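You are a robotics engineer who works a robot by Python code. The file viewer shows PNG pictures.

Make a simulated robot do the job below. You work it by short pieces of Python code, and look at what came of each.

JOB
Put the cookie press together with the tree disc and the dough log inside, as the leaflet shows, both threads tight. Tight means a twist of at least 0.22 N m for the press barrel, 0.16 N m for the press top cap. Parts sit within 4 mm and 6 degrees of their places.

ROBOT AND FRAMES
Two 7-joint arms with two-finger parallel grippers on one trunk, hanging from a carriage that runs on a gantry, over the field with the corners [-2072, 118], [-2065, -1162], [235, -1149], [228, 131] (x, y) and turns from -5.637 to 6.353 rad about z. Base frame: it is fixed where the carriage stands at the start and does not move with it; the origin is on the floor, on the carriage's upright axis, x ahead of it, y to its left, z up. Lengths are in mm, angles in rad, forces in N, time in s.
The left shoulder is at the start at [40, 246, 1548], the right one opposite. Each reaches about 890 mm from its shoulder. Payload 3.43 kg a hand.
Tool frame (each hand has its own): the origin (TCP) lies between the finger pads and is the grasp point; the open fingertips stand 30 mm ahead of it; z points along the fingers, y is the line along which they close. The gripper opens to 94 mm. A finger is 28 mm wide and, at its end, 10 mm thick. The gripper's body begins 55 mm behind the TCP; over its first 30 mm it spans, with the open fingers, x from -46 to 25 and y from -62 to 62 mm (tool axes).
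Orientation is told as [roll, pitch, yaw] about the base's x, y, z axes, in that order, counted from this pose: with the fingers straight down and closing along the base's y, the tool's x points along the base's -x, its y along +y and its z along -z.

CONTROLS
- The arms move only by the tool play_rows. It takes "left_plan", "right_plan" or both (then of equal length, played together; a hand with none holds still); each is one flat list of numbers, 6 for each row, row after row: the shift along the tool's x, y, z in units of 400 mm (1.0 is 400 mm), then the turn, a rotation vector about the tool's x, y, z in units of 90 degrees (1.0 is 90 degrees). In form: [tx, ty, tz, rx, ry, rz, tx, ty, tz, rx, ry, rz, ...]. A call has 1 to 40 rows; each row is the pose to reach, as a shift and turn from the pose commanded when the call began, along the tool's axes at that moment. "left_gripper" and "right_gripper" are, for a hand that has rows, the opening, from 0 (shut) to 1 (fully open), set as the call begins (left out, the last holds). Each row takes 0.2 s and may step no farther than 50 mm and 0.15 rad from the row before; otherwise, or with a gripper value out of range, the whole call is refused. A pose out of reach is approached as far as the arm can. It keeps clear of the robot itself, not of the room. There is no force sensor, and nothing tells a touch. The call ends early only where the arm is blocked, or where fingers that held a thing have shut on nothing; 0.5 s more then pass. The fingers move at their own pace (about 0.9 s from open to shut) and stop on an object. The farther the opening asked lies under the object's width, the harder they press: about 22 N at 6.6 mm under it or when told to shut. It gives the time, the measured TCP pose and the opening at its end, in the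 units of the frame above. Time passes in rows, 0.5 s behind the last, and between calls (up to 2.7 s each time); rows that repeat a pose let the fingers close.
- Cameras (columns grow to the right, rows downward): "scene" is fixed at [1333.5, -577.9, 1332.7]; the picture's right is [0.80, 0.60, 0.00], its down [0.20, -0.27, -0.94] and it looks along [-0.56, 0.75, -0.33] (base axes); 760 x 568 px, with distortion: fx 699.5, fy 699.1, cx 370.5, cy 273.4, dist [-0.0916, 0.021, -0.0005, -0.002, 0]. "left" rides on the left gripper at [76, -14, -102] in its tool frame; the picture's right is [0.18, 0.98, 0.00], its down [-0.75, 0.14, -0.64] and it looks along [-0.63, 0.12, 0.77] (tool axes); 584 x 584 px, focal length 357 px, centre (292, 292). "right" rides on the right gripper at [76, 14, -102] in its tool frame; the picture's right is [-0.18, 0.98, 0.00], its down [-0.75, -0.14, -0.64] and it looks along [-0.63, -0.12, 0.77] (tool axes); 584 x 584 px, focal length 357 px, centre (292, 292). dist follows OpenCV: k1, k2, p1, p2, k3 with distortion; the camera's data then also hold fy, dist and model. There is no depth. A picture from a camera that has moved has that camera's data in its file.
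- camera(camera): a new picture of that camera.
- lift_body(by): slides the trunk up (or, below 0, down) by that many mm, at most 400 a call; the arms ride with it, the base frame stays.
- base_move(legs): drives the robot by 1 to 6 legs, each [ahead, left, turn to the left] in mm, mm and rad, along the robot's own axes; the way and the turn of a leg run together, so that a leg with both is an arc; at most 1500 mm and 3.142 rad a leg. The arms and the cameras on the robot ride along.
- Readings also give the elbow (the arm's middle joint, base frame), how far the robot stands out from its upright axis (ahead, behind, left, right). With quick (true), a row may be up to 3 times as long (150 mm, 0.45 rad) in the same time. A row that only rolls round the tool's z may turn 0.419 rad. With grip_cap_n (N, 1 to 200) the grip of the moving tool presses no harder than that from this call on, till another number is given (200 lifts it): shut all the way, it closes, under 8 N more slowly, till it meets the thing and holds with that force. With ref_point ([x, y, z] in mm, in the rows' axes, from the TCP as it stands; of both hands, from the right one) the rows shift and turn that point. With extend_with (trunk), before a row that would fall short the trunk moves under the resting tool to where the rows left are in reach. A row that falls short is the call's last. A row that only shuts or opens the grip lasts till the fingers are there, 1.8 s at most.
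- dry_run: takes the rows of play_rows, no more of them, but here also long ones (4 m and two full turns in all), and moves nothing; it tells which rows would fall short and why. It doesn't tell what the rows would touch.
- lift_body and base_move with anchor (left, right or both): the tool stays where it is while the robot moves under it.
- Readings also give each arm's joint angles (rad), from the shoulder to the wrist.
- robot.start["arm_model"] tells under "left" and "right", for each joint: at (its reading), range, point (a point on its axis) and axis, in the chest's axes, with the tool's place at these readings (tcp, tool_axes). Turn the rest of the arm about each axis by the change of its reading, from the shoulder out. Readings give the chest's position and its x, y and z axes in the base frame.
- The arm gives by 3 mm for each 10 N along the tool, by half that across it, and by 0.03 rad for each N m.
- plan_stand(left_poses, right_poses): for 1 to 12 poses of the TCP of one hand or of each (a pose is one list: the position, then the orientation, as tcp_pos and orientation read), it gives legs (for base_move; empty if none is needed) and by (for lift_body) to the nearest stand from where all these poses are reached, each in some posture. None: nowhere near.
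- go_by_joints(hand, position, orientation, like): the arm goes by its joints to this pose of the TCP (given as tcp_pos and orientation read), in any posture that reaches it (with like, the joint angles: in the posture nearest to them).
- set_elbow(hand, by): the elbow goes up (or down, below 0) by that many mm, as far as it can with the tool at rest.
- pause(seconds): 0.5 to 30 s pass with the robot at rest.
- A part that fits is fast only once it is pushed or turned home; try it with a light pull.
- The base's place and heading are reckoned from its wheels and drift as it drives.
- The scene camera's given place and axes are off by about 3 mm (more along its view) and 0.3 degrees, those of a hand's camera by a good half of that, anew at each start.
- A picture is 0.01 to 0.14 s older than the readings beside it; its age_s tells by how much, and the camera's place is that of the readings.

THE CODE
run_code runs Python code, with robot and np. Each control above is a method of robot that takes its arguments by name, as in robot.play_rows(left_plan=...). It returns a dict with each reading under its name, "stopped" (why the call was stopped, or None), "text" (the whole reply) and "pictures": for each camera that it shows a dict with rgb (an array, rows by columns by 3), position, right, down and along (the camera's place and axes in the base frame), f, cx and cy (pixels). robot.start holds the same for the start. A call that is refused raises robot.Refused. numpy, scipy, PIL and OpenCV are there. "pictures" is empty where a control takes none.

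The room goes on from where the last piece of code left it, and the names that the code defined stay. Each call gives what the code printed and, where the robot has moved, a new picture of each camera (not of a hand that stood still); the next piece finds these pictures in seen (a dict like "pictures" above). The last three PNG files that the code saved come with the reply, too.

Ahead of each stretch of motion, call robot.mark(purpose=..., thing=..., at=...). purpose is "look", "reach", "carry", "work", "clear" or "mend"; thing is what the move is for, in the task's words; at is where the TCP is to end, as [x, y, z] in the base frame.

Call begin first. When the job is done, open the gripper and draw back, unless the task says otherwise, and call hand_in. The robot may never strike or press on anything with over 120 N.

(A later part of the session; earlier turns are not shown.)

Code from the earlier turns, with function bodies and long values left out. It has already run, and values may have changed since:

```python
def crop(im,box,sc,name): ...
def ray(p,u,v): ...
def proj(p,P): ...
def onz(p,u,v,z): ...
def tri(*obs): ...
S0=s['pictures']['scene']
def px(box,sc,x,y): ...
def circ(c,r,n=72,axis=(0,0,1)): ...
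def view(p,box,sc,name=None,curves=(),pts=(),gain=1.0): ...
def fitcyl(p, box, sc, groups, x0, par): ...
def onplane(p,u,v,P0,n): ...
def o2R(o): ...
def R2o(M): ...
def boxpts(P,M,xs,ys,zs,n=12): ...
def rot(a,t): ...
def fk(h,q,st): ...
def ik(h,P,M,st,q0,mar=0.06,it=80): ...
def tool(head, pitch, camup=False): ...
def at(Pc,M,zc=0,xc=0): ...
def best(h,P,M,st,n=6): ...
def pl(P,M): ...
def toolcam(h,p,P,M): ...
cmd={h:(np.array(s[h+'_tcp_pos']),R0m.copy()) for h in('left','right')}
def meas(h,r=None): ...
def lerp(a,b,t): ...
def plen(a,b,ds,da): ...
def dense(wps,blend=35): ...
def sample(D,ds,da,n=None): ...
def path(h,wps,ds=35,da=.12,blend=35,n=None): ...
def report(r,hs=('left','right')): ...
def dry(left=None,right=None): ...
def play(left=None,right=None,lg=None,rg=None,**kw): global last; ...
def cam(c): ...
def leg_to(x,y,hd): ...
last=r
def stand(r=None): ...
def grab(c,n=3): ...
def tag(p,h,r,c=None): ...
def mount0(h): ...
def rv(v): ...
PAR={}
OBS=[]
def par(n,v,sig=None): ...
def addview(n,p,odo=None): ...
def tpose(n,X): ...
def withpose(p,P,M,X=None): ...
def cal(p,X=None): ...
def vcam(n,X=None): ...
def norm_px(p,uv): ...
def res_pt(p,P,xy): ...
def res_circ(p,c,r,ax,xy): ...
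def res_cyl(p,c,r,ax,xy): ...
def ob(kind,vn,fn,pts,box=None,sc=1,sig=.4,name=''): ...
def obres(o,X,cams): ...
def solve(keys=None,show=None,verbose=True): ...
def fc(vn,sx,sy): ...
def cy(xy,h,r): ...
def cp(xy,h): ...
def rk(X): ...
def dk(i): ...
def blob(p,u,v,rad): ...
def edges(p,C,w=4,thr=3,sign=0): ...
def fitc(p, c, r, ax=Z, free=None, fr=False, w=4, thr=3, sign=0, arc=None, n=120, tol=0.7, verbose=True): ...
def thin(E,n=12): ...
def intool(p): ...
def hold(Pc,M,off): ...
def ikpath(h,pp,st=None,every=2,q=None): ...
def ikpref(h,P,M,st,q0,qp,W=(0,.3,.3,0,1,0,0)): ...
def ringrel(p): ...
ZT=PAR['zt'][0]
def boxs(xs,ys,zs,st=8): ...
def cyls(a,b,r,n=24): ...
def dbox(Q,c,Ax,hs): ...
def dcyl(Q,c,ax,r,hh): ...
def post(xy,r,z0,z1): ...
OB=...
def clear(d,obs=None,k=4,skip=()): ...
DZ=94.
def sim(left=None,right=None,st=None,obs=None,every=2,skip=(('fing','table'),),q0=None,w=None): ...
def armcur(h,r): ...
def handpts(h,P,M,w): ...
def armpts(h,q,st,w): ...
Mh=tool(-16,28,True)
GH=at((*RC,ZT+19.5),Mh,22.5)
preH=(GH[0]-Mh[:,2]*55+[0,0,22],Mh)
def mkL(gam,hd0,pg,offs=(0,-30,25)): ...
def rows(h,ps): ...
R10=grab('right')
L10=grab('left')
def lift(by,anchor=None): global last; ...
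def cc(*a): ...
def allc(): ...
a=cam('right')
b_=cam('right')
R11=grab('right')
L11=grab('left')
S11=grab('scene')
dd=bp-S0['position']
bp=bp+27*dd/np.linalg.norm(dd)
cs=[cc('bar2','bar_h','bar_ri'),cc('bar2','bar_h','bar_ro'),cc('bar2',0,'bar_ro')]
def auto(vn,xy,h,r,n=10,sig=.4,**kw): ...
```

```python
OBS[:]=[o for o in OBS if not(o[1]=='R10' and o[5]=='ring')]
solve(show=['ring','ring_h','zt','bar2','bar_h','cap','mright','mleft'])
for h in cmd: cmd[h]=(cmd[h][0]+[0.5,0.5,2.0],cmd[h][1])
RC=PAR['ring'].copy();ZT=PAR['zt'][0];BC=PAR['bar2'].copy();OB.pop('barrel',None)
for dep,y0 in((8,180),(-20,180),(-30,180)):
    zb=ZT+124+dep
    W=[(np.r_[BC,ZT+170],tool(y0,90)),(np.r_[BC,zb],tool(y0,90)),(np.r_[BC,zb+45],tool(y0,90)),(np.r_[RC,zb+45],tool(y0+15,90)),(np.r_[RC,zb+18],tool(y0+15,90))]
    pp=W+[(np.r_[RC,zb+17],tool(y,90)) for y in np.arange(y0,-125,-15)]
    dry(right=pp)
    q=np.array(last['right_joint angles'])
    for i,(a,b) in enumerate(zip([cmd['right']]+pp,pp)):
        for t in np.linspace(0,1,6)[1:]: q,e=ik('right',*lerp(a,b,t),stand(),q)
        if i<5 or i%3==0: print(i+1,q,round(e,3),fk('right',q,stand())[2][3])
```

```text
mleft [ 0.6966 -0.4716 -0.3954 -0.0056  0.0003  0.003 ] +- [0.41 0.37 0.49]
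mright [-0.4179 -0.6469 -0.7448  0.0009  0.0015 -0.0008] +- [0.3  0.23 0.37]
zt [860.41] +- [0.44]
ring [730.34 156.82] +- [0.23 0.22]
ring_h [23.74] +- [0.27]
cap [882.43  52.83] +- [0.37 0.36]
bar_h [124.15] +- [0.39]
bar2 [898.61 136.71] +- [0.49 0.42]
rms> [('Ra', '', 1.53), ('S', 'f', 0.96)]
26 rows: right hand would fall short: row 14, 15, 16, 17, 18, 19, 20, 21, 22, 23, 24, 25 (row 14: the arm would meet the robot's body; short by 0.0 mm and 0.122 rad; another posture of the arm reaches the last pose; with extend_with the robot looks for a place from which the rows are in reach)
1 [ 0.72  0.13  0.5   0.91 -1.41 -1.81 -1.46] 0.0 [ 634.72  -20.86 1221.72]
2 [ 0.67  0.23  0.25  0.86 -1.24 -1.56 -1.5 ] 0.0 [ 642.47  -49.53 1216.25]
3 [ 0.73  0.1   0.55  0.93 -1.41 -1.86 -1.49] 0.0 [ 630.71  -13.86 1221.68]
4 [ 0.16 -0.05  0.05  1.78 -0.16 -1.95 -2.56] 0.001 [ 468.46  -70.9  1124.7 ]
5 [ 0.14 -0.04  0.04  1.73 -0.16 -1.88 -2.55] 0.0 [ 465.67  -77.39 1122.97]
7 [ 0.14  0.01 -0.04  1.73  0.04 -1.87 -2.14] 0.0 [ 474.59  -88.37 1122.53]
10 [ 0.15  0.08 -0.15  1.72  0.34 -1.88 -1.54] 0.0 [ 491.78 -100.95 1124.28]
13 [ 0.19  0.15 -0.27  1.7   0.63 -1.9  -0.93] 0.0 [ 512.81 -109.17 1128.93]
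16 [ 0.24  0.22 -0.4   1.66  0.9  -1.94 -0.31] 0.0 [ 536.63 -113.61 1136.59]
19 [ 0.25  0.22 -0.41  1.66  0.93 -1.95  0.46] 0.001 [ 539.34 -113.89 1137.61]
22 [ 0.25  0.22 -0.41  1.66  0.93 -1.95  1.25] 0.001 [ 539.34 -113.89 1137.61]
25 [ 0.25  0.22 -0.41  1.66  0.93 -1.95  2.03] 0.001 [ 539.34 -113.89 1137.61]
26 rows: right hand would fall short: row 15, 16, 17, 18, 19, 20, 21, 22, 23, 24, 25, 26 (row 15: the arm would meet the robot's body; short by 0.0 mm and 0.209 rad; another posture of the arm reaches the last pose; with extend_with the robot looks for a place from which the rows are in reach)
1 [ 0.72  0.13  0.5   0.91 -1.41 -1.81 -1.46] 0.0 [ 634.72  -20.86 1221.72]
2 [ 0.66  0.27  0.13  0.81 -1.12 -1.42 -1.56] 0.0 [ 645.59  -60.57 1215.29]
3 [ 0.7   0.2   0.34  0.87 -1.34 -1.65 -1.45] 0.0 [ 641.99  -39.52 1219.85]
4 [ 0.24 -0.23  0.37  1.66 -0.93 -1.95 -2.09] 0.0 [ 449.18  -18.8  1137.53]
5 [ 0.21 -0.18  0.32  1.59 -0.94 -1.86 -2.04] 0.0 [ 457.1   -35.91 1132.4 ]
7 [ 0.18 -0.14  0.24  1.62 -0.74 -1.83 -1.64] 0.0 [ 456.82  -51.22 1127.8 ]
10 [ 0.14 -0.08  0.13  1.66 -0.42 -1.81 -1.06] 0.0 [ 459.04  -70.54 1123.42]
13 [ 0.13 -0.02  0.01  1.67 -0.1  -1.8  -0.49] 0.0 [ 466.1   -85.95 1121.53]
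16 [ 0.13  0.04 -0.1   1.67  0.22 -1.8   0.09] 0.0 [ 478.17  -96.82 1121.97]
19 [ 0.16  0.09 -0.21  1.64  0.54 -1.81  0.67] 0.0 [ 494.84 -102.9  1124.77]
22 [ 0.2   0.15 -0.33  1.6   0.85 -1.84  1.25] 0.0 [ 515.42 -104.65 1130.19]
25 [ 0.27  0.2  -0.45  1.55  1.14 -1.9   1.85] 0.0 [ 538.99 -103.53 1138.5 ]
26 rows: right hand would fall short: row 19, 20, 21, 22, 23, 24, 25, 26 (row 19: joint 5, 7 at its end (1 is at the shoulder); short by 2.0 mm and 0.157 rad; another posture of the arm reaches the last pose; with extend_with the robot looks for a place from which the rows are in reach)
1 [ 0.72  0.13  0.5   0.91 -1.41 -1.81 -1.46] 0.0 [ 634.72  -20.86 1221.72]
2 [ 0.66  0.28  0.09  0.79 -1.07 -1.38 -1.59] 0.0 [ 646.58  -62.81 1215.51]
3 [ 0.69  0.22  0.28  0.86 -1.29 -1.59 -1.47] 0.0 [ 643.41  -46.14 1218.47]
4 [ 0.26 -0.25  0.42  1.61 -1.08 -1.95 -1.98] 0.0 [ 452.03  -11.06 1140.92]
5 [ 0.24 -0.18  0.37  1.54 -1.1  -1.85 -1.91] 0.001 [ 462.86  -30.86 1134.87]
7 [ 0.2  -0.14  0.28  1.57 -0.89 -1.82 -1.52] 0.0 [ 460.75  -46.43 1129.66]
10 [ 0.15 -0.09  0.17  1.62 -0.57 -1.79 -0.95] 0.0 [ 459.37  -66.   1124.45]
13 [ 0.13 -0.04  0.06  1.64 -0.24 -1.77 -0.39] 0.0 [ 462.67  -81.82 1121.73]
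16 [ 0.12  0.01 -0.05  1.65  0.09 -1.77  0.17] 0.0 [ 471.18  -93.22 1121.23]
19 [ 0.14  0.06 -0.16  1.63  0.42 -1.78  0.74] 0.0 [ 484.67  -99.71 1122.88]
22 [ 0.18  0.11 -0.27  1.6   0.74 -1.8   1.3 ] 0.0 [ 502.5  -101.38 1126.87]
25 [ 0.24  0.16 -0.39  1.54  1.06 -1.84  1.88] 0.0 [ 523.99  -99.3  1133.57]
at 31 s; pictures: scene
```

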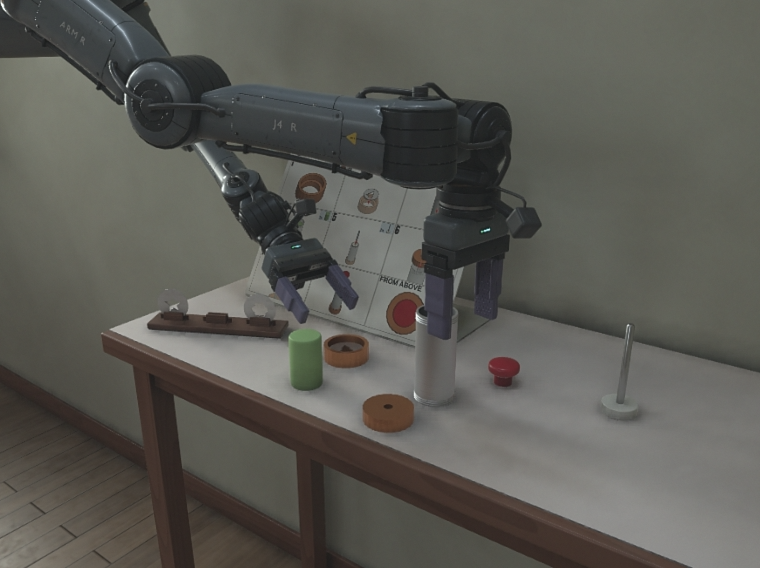

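```python
def sh(pp,dz): return [(P-[0,0,dz],M) for P,M in pp]
def dtxt(left=None,right=None):
    if left and right:
        n=max(len(left),len(right));left=left+[left[-1]]*(n-len(left));right=right+[right[-1]]*(n-len(right))
    return robot.dry_run(**{h+'_plan':rows(h,p) for h,p in(('left',left),('right',right)) if p})['text'][:230]
def endq(h,pp,q=None,st=None):
    q=np.array(last[h+'_joint angles']) if q is None else q
    for a,b in zip([cmd[h]]+pp,pp):
        for t in np.linspace(0,1,6)[1:]: q,e=ik(h,*lerp(a,b,t),st or stand(),q,mar=.02)
    return q,round(e,3)
for dz in(35,45,55):
    print(dz,'left',dtxt(sh([preH,GH],dz)),endq('left',sh([preH,GH],dz)))
    for dep in(8,-18):
        zb=ZT+124+dep;y0=180
        W=[(np.r_[BC,ZT+170],tool(y0,90)),(np.r_[BC,zb],tool(y0,90)),(np.r_[BC,zb+45],tool(y0,90)),(np.r_[RC,zb+45],tool(y0+20,90)),(np.r_[RC,zb+18],tool(y0+20,90))]
        pp=W+[(np.r_[RC,zb+17],tool(y,90)) for y in np.arange(y0,-145,-15)]
        print('  ',dep,dtxt(sh([preH,GH],dz),sh(pp,dz)),endq('right',sh(W,dz)),endq('right',sh(pp,dz)))
```

```text
35 left every row is in reach (array([ 0.49, -0.2 , -1.32,  0.57,  0.03,  0.11, -2.63]), np.float64(0.001))
   8 right hand would fall short: row 19, 20, 21, 22, 23, 24, 25, 26, 27 (row 19: joint 5, 7 at its end (1 is at the shoulder); short by 3.0 mm and 0.157 rad; another posture of the arm reaches the last pose; with extend_with the robot (array([ 0.27, -0.21,  0.42,  1.52, -1.21, -1.89, -1.93]), np.float64(0.001)) (array([ 0.26,  0.18, -0.43,  1.53,  1.14, -1.87,  2.35]), np.float64(0.0))
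   -18 every row is in reach (array([ 0.31, -0.15,  0.41,  1.37, -1.45, -1.83, -1.67]), np.float64(0.0)) (array([ 0.23,  0.1 , -0.34,  1.47,  1.1 , -1.76,  2.31]), np.float64(0.0))
45 left left hand would fall short: row 2 (row 2: the arm would meet the robot's body; short by 10.0 mm and 0.0 rad; the last pose is in reach with the trunk moved by -100.0 mm; with extend_with the robot looks for a place from which the  (array([ 0.5 , -0.26, -1.32,  0.44,  0.04,  0.18, -2.63]), np.float64(0.0))
   8 left hand would fall short: row 2, 3, 4, 5, 6, 7, 8, 9, 10, 11, 12, 13, 14, 15, 16, 17, 18, 19, 20, 21, 22, 23, 24, 25, 26, 27 (row 2: the arm would meet the robot's body; short by 10.0 mm and 0.0 rad; the last pose is in reach wi (array([ 0.29, -0.2 ,  0.44,  1.46, -1.33, -1.88, -1.82]), np.float64(0.0)) (array([ 0.24,  0.14, -0.39,  1.51,  1.1 , -1.82,  2.36]), np.float64(0.0))
   -18 left hand would fall short: row 2, 3, 4, 5, 6, 7, 8, 9, 10, 11, 12, 13, 14, 15, 16, 17, 18, 19, 20, 21, 22, 23, 24, 25, 26, 27 (row 2: the arm would meet the robot's body; short by 10.0 mm and 0.0 rad; the last pose is in reach wi (array([ 0.3 , -0.09,  0.34,  1.34, -1.44, -1.76, -1.62]), np.float64(0.0)) (array([ 0.24,  0.07, -0.32,  1.41,  1.19, -1.72,  2.21]), np.float64(0.0))
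55 left left hand would fall short: row 2 (row 2: the arm would meet the robot's body; short by 17.0 mm and 0.0 rad; the last pose is in reach with the trunk moved by -100.0 mm; with extend_with the robot looks for a place from which the  (array([ 0.52, -0.38, -1.23,  0.2 ,  0.01,  0.31, -2.72]), np.float64(0.005))
   8 left hand would fall short: row 2, 3, 4, 5, 6, 7, 8, 9, 10, 11, 12, 13, 14, 15, 16, 17, 18, 19, 20, 21, 22, 23, 24, 25, 26, 27 (row 2: the arm would meet the robot's body; short by 18.0 mm and 0.0 rad; the last pose is in reach wi (array([ 0.31, -0.18,  0.45,  1.39, -1.45, -1.86, -1.7 ]), np.float64(0.0)) (array([ 0.22,  0.11, -0.34,  1.5 ,  1.04, -1.77,  2.37]), np.float64(0.0))
   -18 left hand would fall short: row 2, 3, 4, 5, 6, 7, 8, 9, 10, 11, 12, 13, 14, 15, 16, 17, 18, 19, 20, 21, 22, 23, 24, 25, 26, 27 (row 2: the arm would meet the robot's body; short by 18.0 mm and 0.0 rad; the last pose is in reach wi (array([ 0.29, -0.03,  0.26,  1.31, -1.43, -1.68, -1.57]), np.float64(0.0)) (array([ 0.26,  0.02, -0.29,  1.35,  1.28, -1.67,  2.09]), np.float64(0.0))
at 31 s; pictures: scene
```

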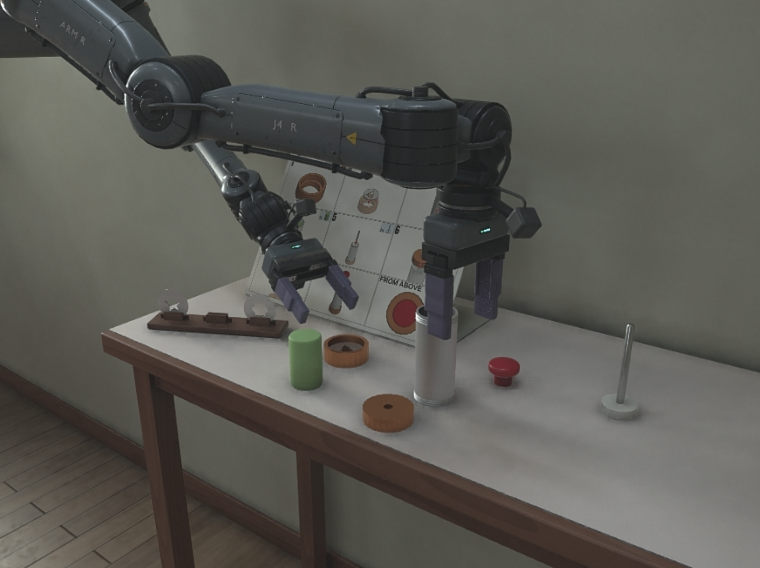

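```python
Mb=tool(180,90);DEP=-21
robot.mark(purpose='reach',thing='press barrel',at=[float(BC[0]),float(BC[1]),float(ZT+124+DEP)])
play(right=path('right',[(np.r_[BC,ZT+124+42],Mb)]))
R12=grab('right');addview('R12',R12)
c=auto('R12','bar2','bar_h','bar_ri',sign=1,w=6)
assert np.linalg.norm(c[:2]-BC)<2.5
P,M=meas('right');dxy=c[:2]-(P+M@[0,0,0])[:2];print('shift',dxy)
G=(np.r_[cmd['right'][0][:2]+dxy,ZT+124+DEP],Mb)
play(right=path('right',[G],ds=22))
R13=grab('right');S13=grab('scene');addview('R13',R13)
view(cal(R13),(130,0,470,360),4,'a.png',[cc('bar2','bar_h','bar_ri'),cc('bar2','bar_h','bar_ro'),cc('bar2',0,'bar_ro')],gain=1.5)
```

```text
t 32.5 stopped None chest [221.4, 15.9, 1453.9]
right [ 897.4  136.2 1024.9] err [-1.2 -0.5 -1.5] [ 0.001 -0.003 -0.   ] grip 72.6 q [0.672, 0.124, 0.449, 0.981, -1.222, -1.768, -1.62] elbow [623.6, -26.2, 1212.8]
R12 bar2 bar_h circle [898.46 135.91 984.55] 23.92 inliers 120 / 120 rms 0.14
shift [ 1.06 -0.29]
t 33.9 stopped None chest [221.3, 15.8, 1453.9]
right [899.8 136.7 961.3] err [ 0.1  0.3 -2.1] [-0.    -0.002 -0.002] grip 72.6 q [0.639, 0.255, 0.155, 0.833, -1.021, -1.445, -1.665] elbow [637.5, -59.3, 1210.6]
at 34 s; pictures: scene, right, a.png
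```

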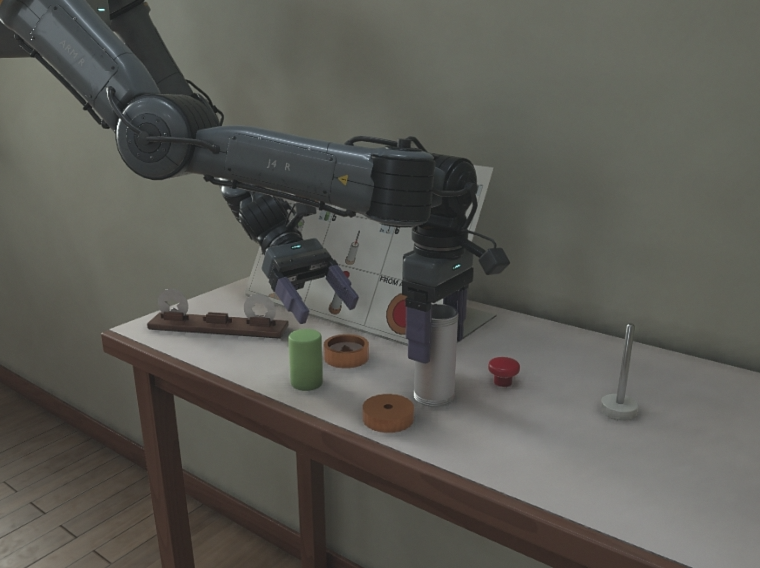

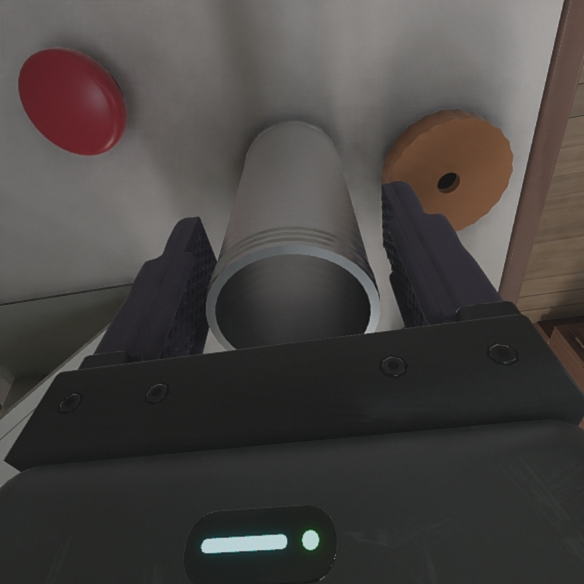

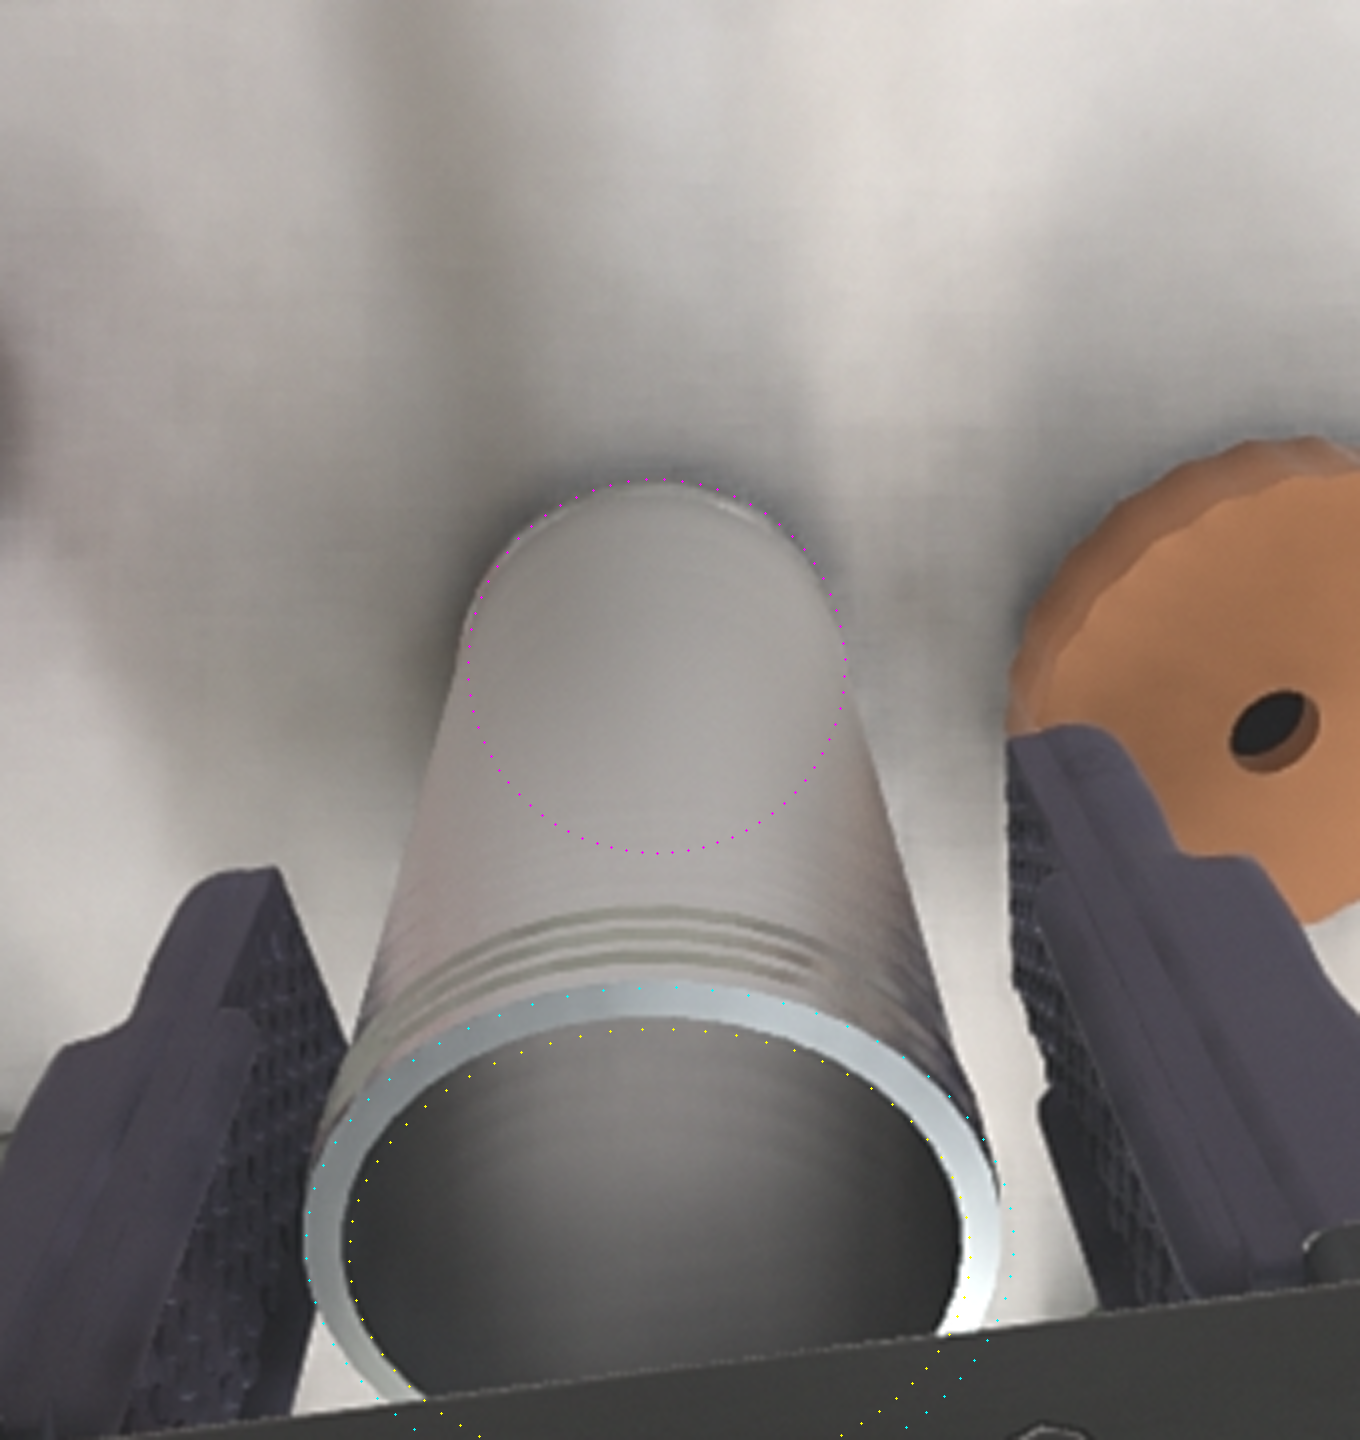

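```python
auto('R13','bar2','bar_h','bar_ri',sign=1,w=6,arc=(-120,100))
auto('R13','cap','cap_h','cap_r',sig=.6,arc=(185,300),w=3,sign=(0,0,1))
solve(show=['zt','bar2','bar_h','bar_ri','cap','mright'])
ZT=PAR['zt'][0]
bt,_,_=fitc(intool(R13),(0,0,-23),PAR['bar_ri'][0],free=np.eye(3),sign=1,w=8,arc=(-100,120));print('barrel top in tool',bt)
assert np.linalg.norm(bt[:2])<2
G=(cmd['right'][0]+Mb@[bt[0],bt[1],0],Mb)
play(right=[G]*4,rg=0,grip_cap_n=13)
zgrip=cmd['right'][0][2];zgrip_m=meas('right')[0][2]
robot.mark(purpose='carry',thing='press barrel',at=[float(RC[0]),float(RC[1]),float(zgrip+16)])
c0={h:cmd[h] for h in cmd}
lift(30)
for h in cmd: cmd[h]=(c0[h][0]+[0,0,30],c0[h][1])
R14=grab('right');L14=grab('left');S14=grab('scene')
bt,_,_=fitc(intool(R14),(0,0,-23),PAR['bar_ri'][0],free=np.eye(3),sign=1,w=8,arc=(-100,120))
view(intool(R14),(170,90,420,360),5,'a.png',[circ(bt,24),circ(bt+[0,0,124],27)],gain=1.5)
```

```text
R13 bar2 bar_h circle [899.62 137.12 984.55] 23.92 inliers 116 / 118 rms 0.26
R13 cap cap_h circle [883.11  54.94 877.86] 32.63 inliers 109 / 114 rms 0.35
mright [-0.5078 -0.7121 -0.8012  0.0005  0.002  -0.0009] +- [0.29 0.23 0.36]
zt [860.21] +- [0.41]
cap [882.4   53.06] +- [0.33 0.3 ]
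bar_h [124.58] +- [0.33]
bar_ri [23.94] +- [0.08]
bar2 [898.94 136.46] +- [0.37 0.28]
rms> [('Ra', '', 1.55), ('S', 'f', 0.95), ('S11', 'bar2', 0.86)]
circle [ -0.53  -0.53 -22.68] 23.94 inliers 118 / 119 rms 0.11
barrel top in tool [ -0.53  -0.53 -22.68]
t 35.9 stopped None chest [221.4, 15.8, 1453.9]
right [900.5 136.9 961.9] err [ 1.4 -0.  -1.5] [-0.    -0.002 -0.002] grip 53.8 q [0.639, 0.253, 0.154, 0.833, -1.021, -1.445, -1.663] elbow [637.5, -59.3, 1210.6]
dz 31.399999999999864 None
t 36.9 stopped None chest [220.0, 14.7, 1485.3]
left [663.1 175.4 966.1] err [-2.1 -0.9 -4. ] [ 0.001 -0.001  0.003] grip 79.9 q [0.44, 0.147, -1.304, 1.283, -0.003, -0.244, -2.615] elbow [185.9, 342.0, 1179.1]
right [897.6 135.6 991.7] err [-1.5 -1.3 -3.1] [-0.002 -0.002 -0.002] grip 54.0 q [0.63, 0.246, 0.168, 0.848, -1.007, -1.459, -1.682] elbow [635.4, -60.1, 1237.5]
circle [ -0.12   0.07 -22.71] 23.94 inliers 119 / 119 rms 0.11
at 37 s; pictures: scene, right, left, a.png
```

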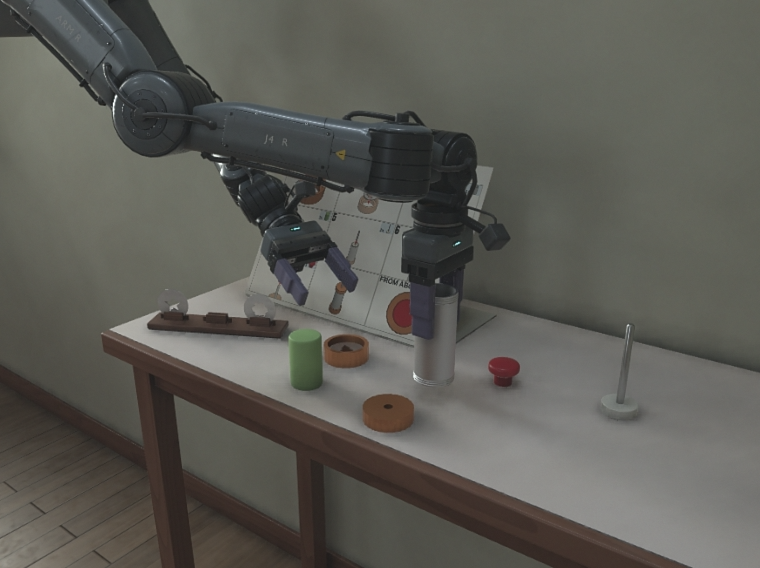

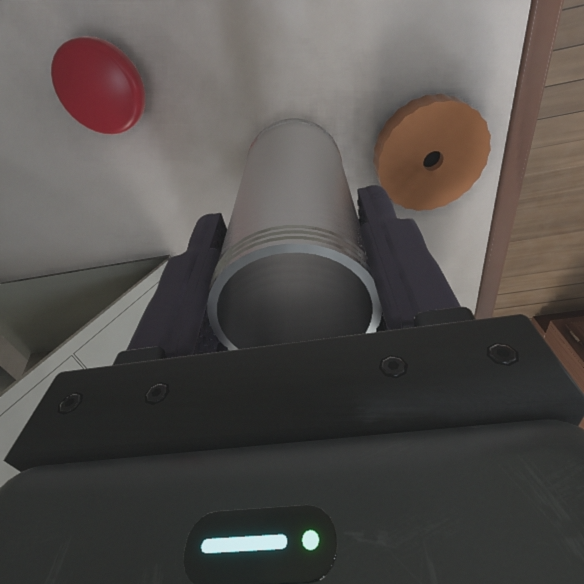

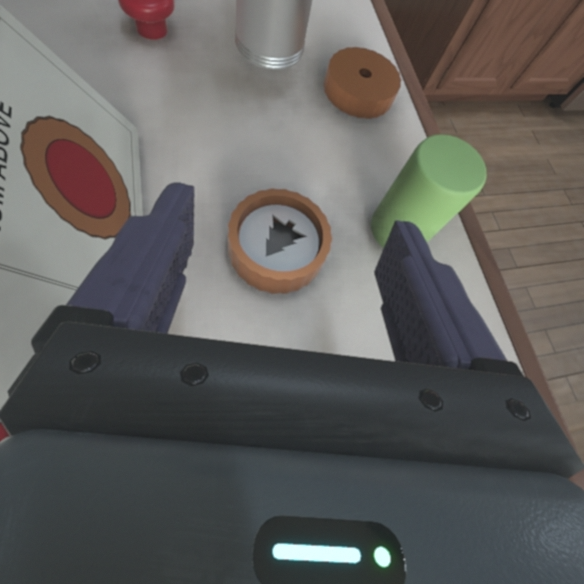

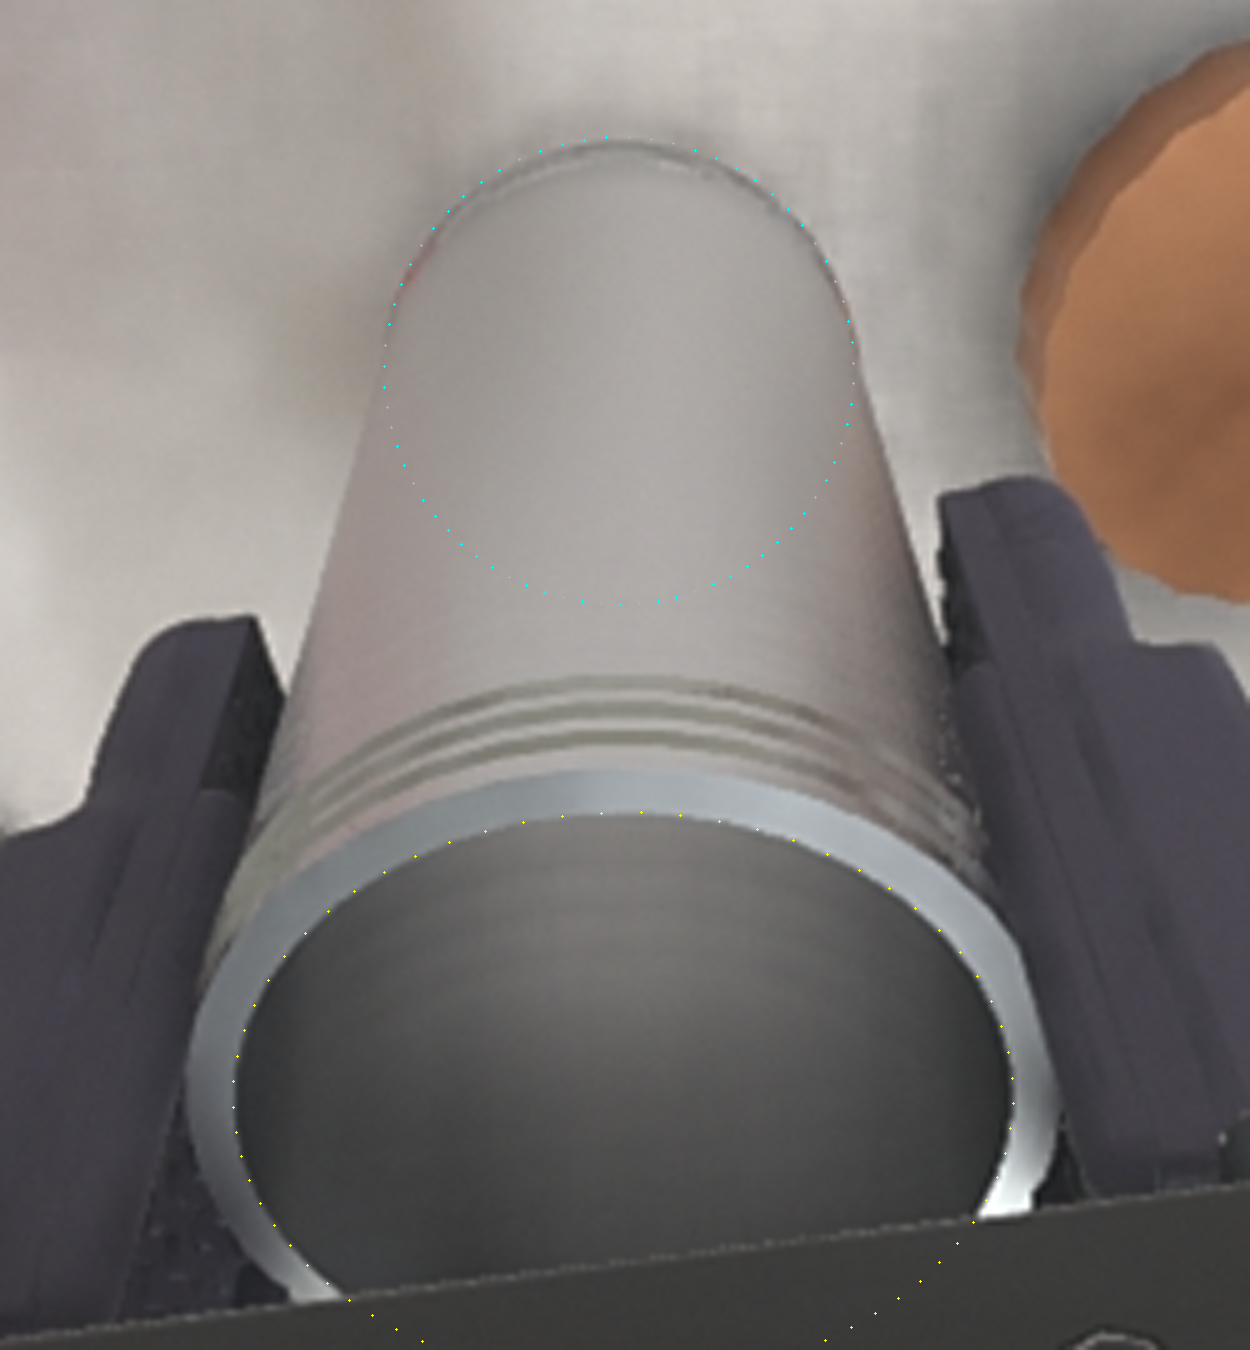

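```python
for h in cmd: cmd[h]=meas(h)
c,_,_=fitc(cal(L14),(*RC,ZT+23.8),28,arc=(110,225),w=4,sign=(0,0,-1));c2,_,_=fitc(cal(L14),(*RC,ZT+23.8),33.75,arc=(-100,65),w=4,sign=(0,0,1))
RCl=(c[:2]+c2[:2])/2
GH=at((*RCl,ZT+19.5),Mh,22.5);preH=(GH[0]-Mh[:,2]*35+[0,0,15],Mh)
BL=124.4-22.7
Y0=200
wl=[preH,GH];wr=[(np.r_[(RC+BC)/2,ZT+42+BL],tool(190,90)),(np.r_[RC+[15,0],ZT+40+BL],tool(Y0,90)),(np.r_[RC,ZT+31+BL],tool(Y0,90))]
pL=path('left',wl,ds=16);pR=path('right',wr,ds=22,blend=10);n=max(len(pL),len(pR));pL+=[pL[-1]]*(n-len(pL));pR+=[pR[-1]]*(n-len(pR))
scr=[(np.r_[RC,ZT+17+BL],tool(y,90)) for y in np.arange(Y0,-145,-15)]
print(dtxt(pL,pR+scr));qq=sim(pL+[pL[-1]]*len(scr),pR+scr,every=3)
```

```text
circle [728.81 156.47 884.01] 28 inliers 114 / 120 rms 0.09
circle [728.42 156.59 884.01] 33.75 inliers 117 / 120 rms 0.3
every row is in reach
0 l [665. 175. 961.] [ 0.44  0.14 -1.31  1.25  0.   -0.23 -2.62] 0.0 [(37.7, 'body', 'flower')] r [891. 137. 993.] [ 0.61  0.23  0.18  0.88 -1.04 -1.48 -1.67] 0.0 [(121.2, 'fing', 'leaf')] gap 171
3 l [681. 170. 924.] [ 0.45  0.03 -1.32  1.02  0.02 -0.1  -2.63] 0.0 [(19.6, 'body', 'flower')] r [ 834.  144. 1001.] [ 0.5   0.08  0.36  1.1  -1.28 -1.68 -1.61] 0.0 [(84.7, 'fing', 'dough')] gap 106
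6 l [706. 163. 894.] [ 0.48 -0.15 -1.32  0.67  0.03  0.06 -2.63] 0.0 [(18.9, 'body', 'flower')] r [ 771.  153. 1003.] [ 0.4  -0.13  0.5   1.31 -1.41 -1.87 -1.71] 0.0 [(54.5, 'fing', 'dough')] gap 71
9 l [710. 162. 890.] [ 0.49 -0.19 -1.32  0.61  0.03  0.09 -2.63] 0.0 [(18.6, 'body', 'table')] r [730. 157. 993.] [ 0.31 -0.19  0.46  1.42 -1.41 -1.88 -1.75] 0.0 [(44.9, 'fing', 'dough')] gap 28
12 l [710. 162. 890.] [ 0.49 -0.19 -1.32  0.61  0.03  0.09 -2.63] 0.0 [(18.6, 'body', 'table')] r [730. 157. 979.] [ 0.25 -0.11  0.31  1.43 -1.19 -1.76 -1.33] 0.0 [(37.7, 'fing', 'dough')] gap 26
15 l [710. 162. 890.] [ 0.49 -0.19 -1.32  0.61  0.03  0.09 -2.63] 0.0 [(18.6, 'body', 'table')] r [730. 157. 979.] [ 0.19 -0.08  0.22  1.51 -0.85 -1.73 -0.8 ] 0.0 [(49.4, 'fing', 'dough')] gap 25
18 l [710. 162. 890.] [ 0.49 -0.19 -1.32  0.61  0.03  0.09 -2.63] 0.0 [(18.6, 'body', 'table')] r [730. 157. 979.] [ 0.14 -0.05  0.12  1.56 -0.5  -1.71 -0.28] 0.0 [(58.9, 'fing', 'dough')] gap 19
21 l [710. 162. 890.] [ 0.49 -0.19 -1.32  0.61  0.03  0.09 -2.63] 0.0 [(18.6, 'body', 'table')] r [730. 157. 979.] [ 0.12 -0.02  0.02  1.58 -0.15 -1.7   0.26] 0.0 [(38.2, 'fing', 'dough')] gap 16
24 l [710. 162. 890.] [ 0.49 -0.19 -1.32  0.61  0.03  0.09 -2.63] 0.0 [(18.6, 'body', 'table')] r [730. 157. 979.] [ 0.12  0.02 -0.08  1.58  0.2  -1.7   0.79] 0.0 [(37.7, 'fing', 'dough')] gap 40
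27 l [710. 162. 890.] [ 0.49 -0.19 -1.32  0.61  0.03  0.09 -2.63] 0.0 [(18.6, 'body', 'table')] r [730. 157. 979.] [ 0.15  0.05 -0.18  1.55  0.55 -1.71  1.32] 0.0 [(49.4, 'fing', 'dough')] gap 26
30 l [710. 162. 890.] [ 0.49 -0.19 -1.32  0.61  0.03  0.09 -2.63] 0.0 [(18.6, 'body', 'table')] r [730. 157. 979.] [ 0.2   0.07 -0.27  1.5   0.89 -1.73  1.85] 0.0 [(58.9, 'fing', 'dough')] gap 19
32 l [710. 162. 890.] [ 0.49 -0.19 -1.32  0.61  0.03  0.09 -2.63] 0.0 [(18.6, 'body', 'table')] r [730. 157. 979.] [ 0.24  0.09 -0.34  1.45  1.12 -1.75  2.2 ] 0.0 [(42.9, 'fing', 'dough')] gap 15
at 37 s; pictures: scene
```

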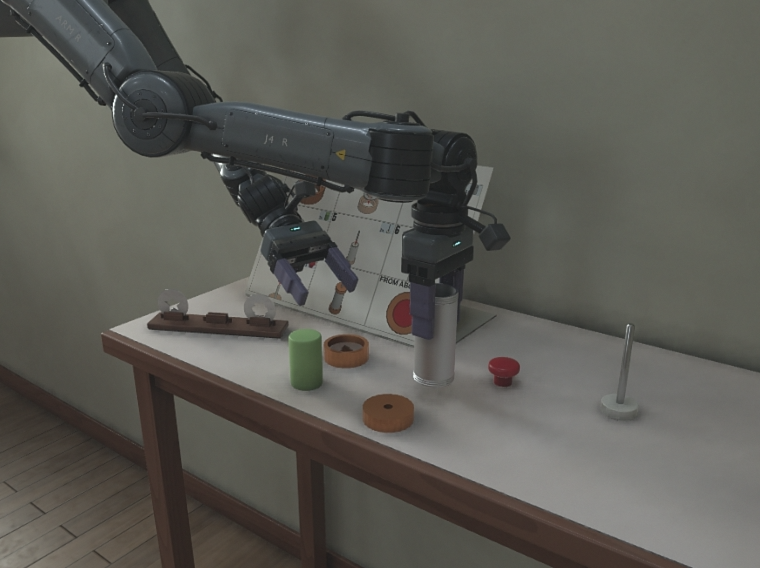

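```python
play(pL,pR)
R15=grab('right');L15=grab('left');S15=grab('scene')
def barc(p=None):
    P,M=meas('right');return circ(P+M@[0,0,BL],27.1,axis=M[:,2])
def show3(R_,L_,S_,cs):
    view(cal(R_),(200,70,400,270),6,'a.png',cs,gain=1.5)
    view(cal(L_),(140,60,440,350),4,'b.png',cs,gain=1.4)
    view(cal(S_),(240,240,410,385),8,'c.png',cs,gain=1.7)
show3(R15,L15,S15,[barc(),cc('ring','ring_h','ring_ri'),cc('ring','ring_h','ring_ro'),cc('ring',0,'ring_ro')])
```

```text
t 39.2 stopped None chest [220.0, 14.7, 1485.7]
left [711.  162.2 891.5] err [1.5 0.2 1.2] [ 0.001 -0.001  0.003] grip 79.9 q [0.494, -0.183, -1.325, 0.618, 0.033, 0.086, -2.623] elbow [267.5, 263.4, 1200.8]
right [732.  158.  993.7] err [1.7 1.2 0.8] [-0.003  0.001 -0.002] grip 54.0 q [0.255, -0.154, 0.358, 1.484, -1.15, -1.824, -1.93] elbow [472.8, -34.3, 1164.9]
at 39 s; pictures: scene, right, left, a.png, b.png, c.png
```

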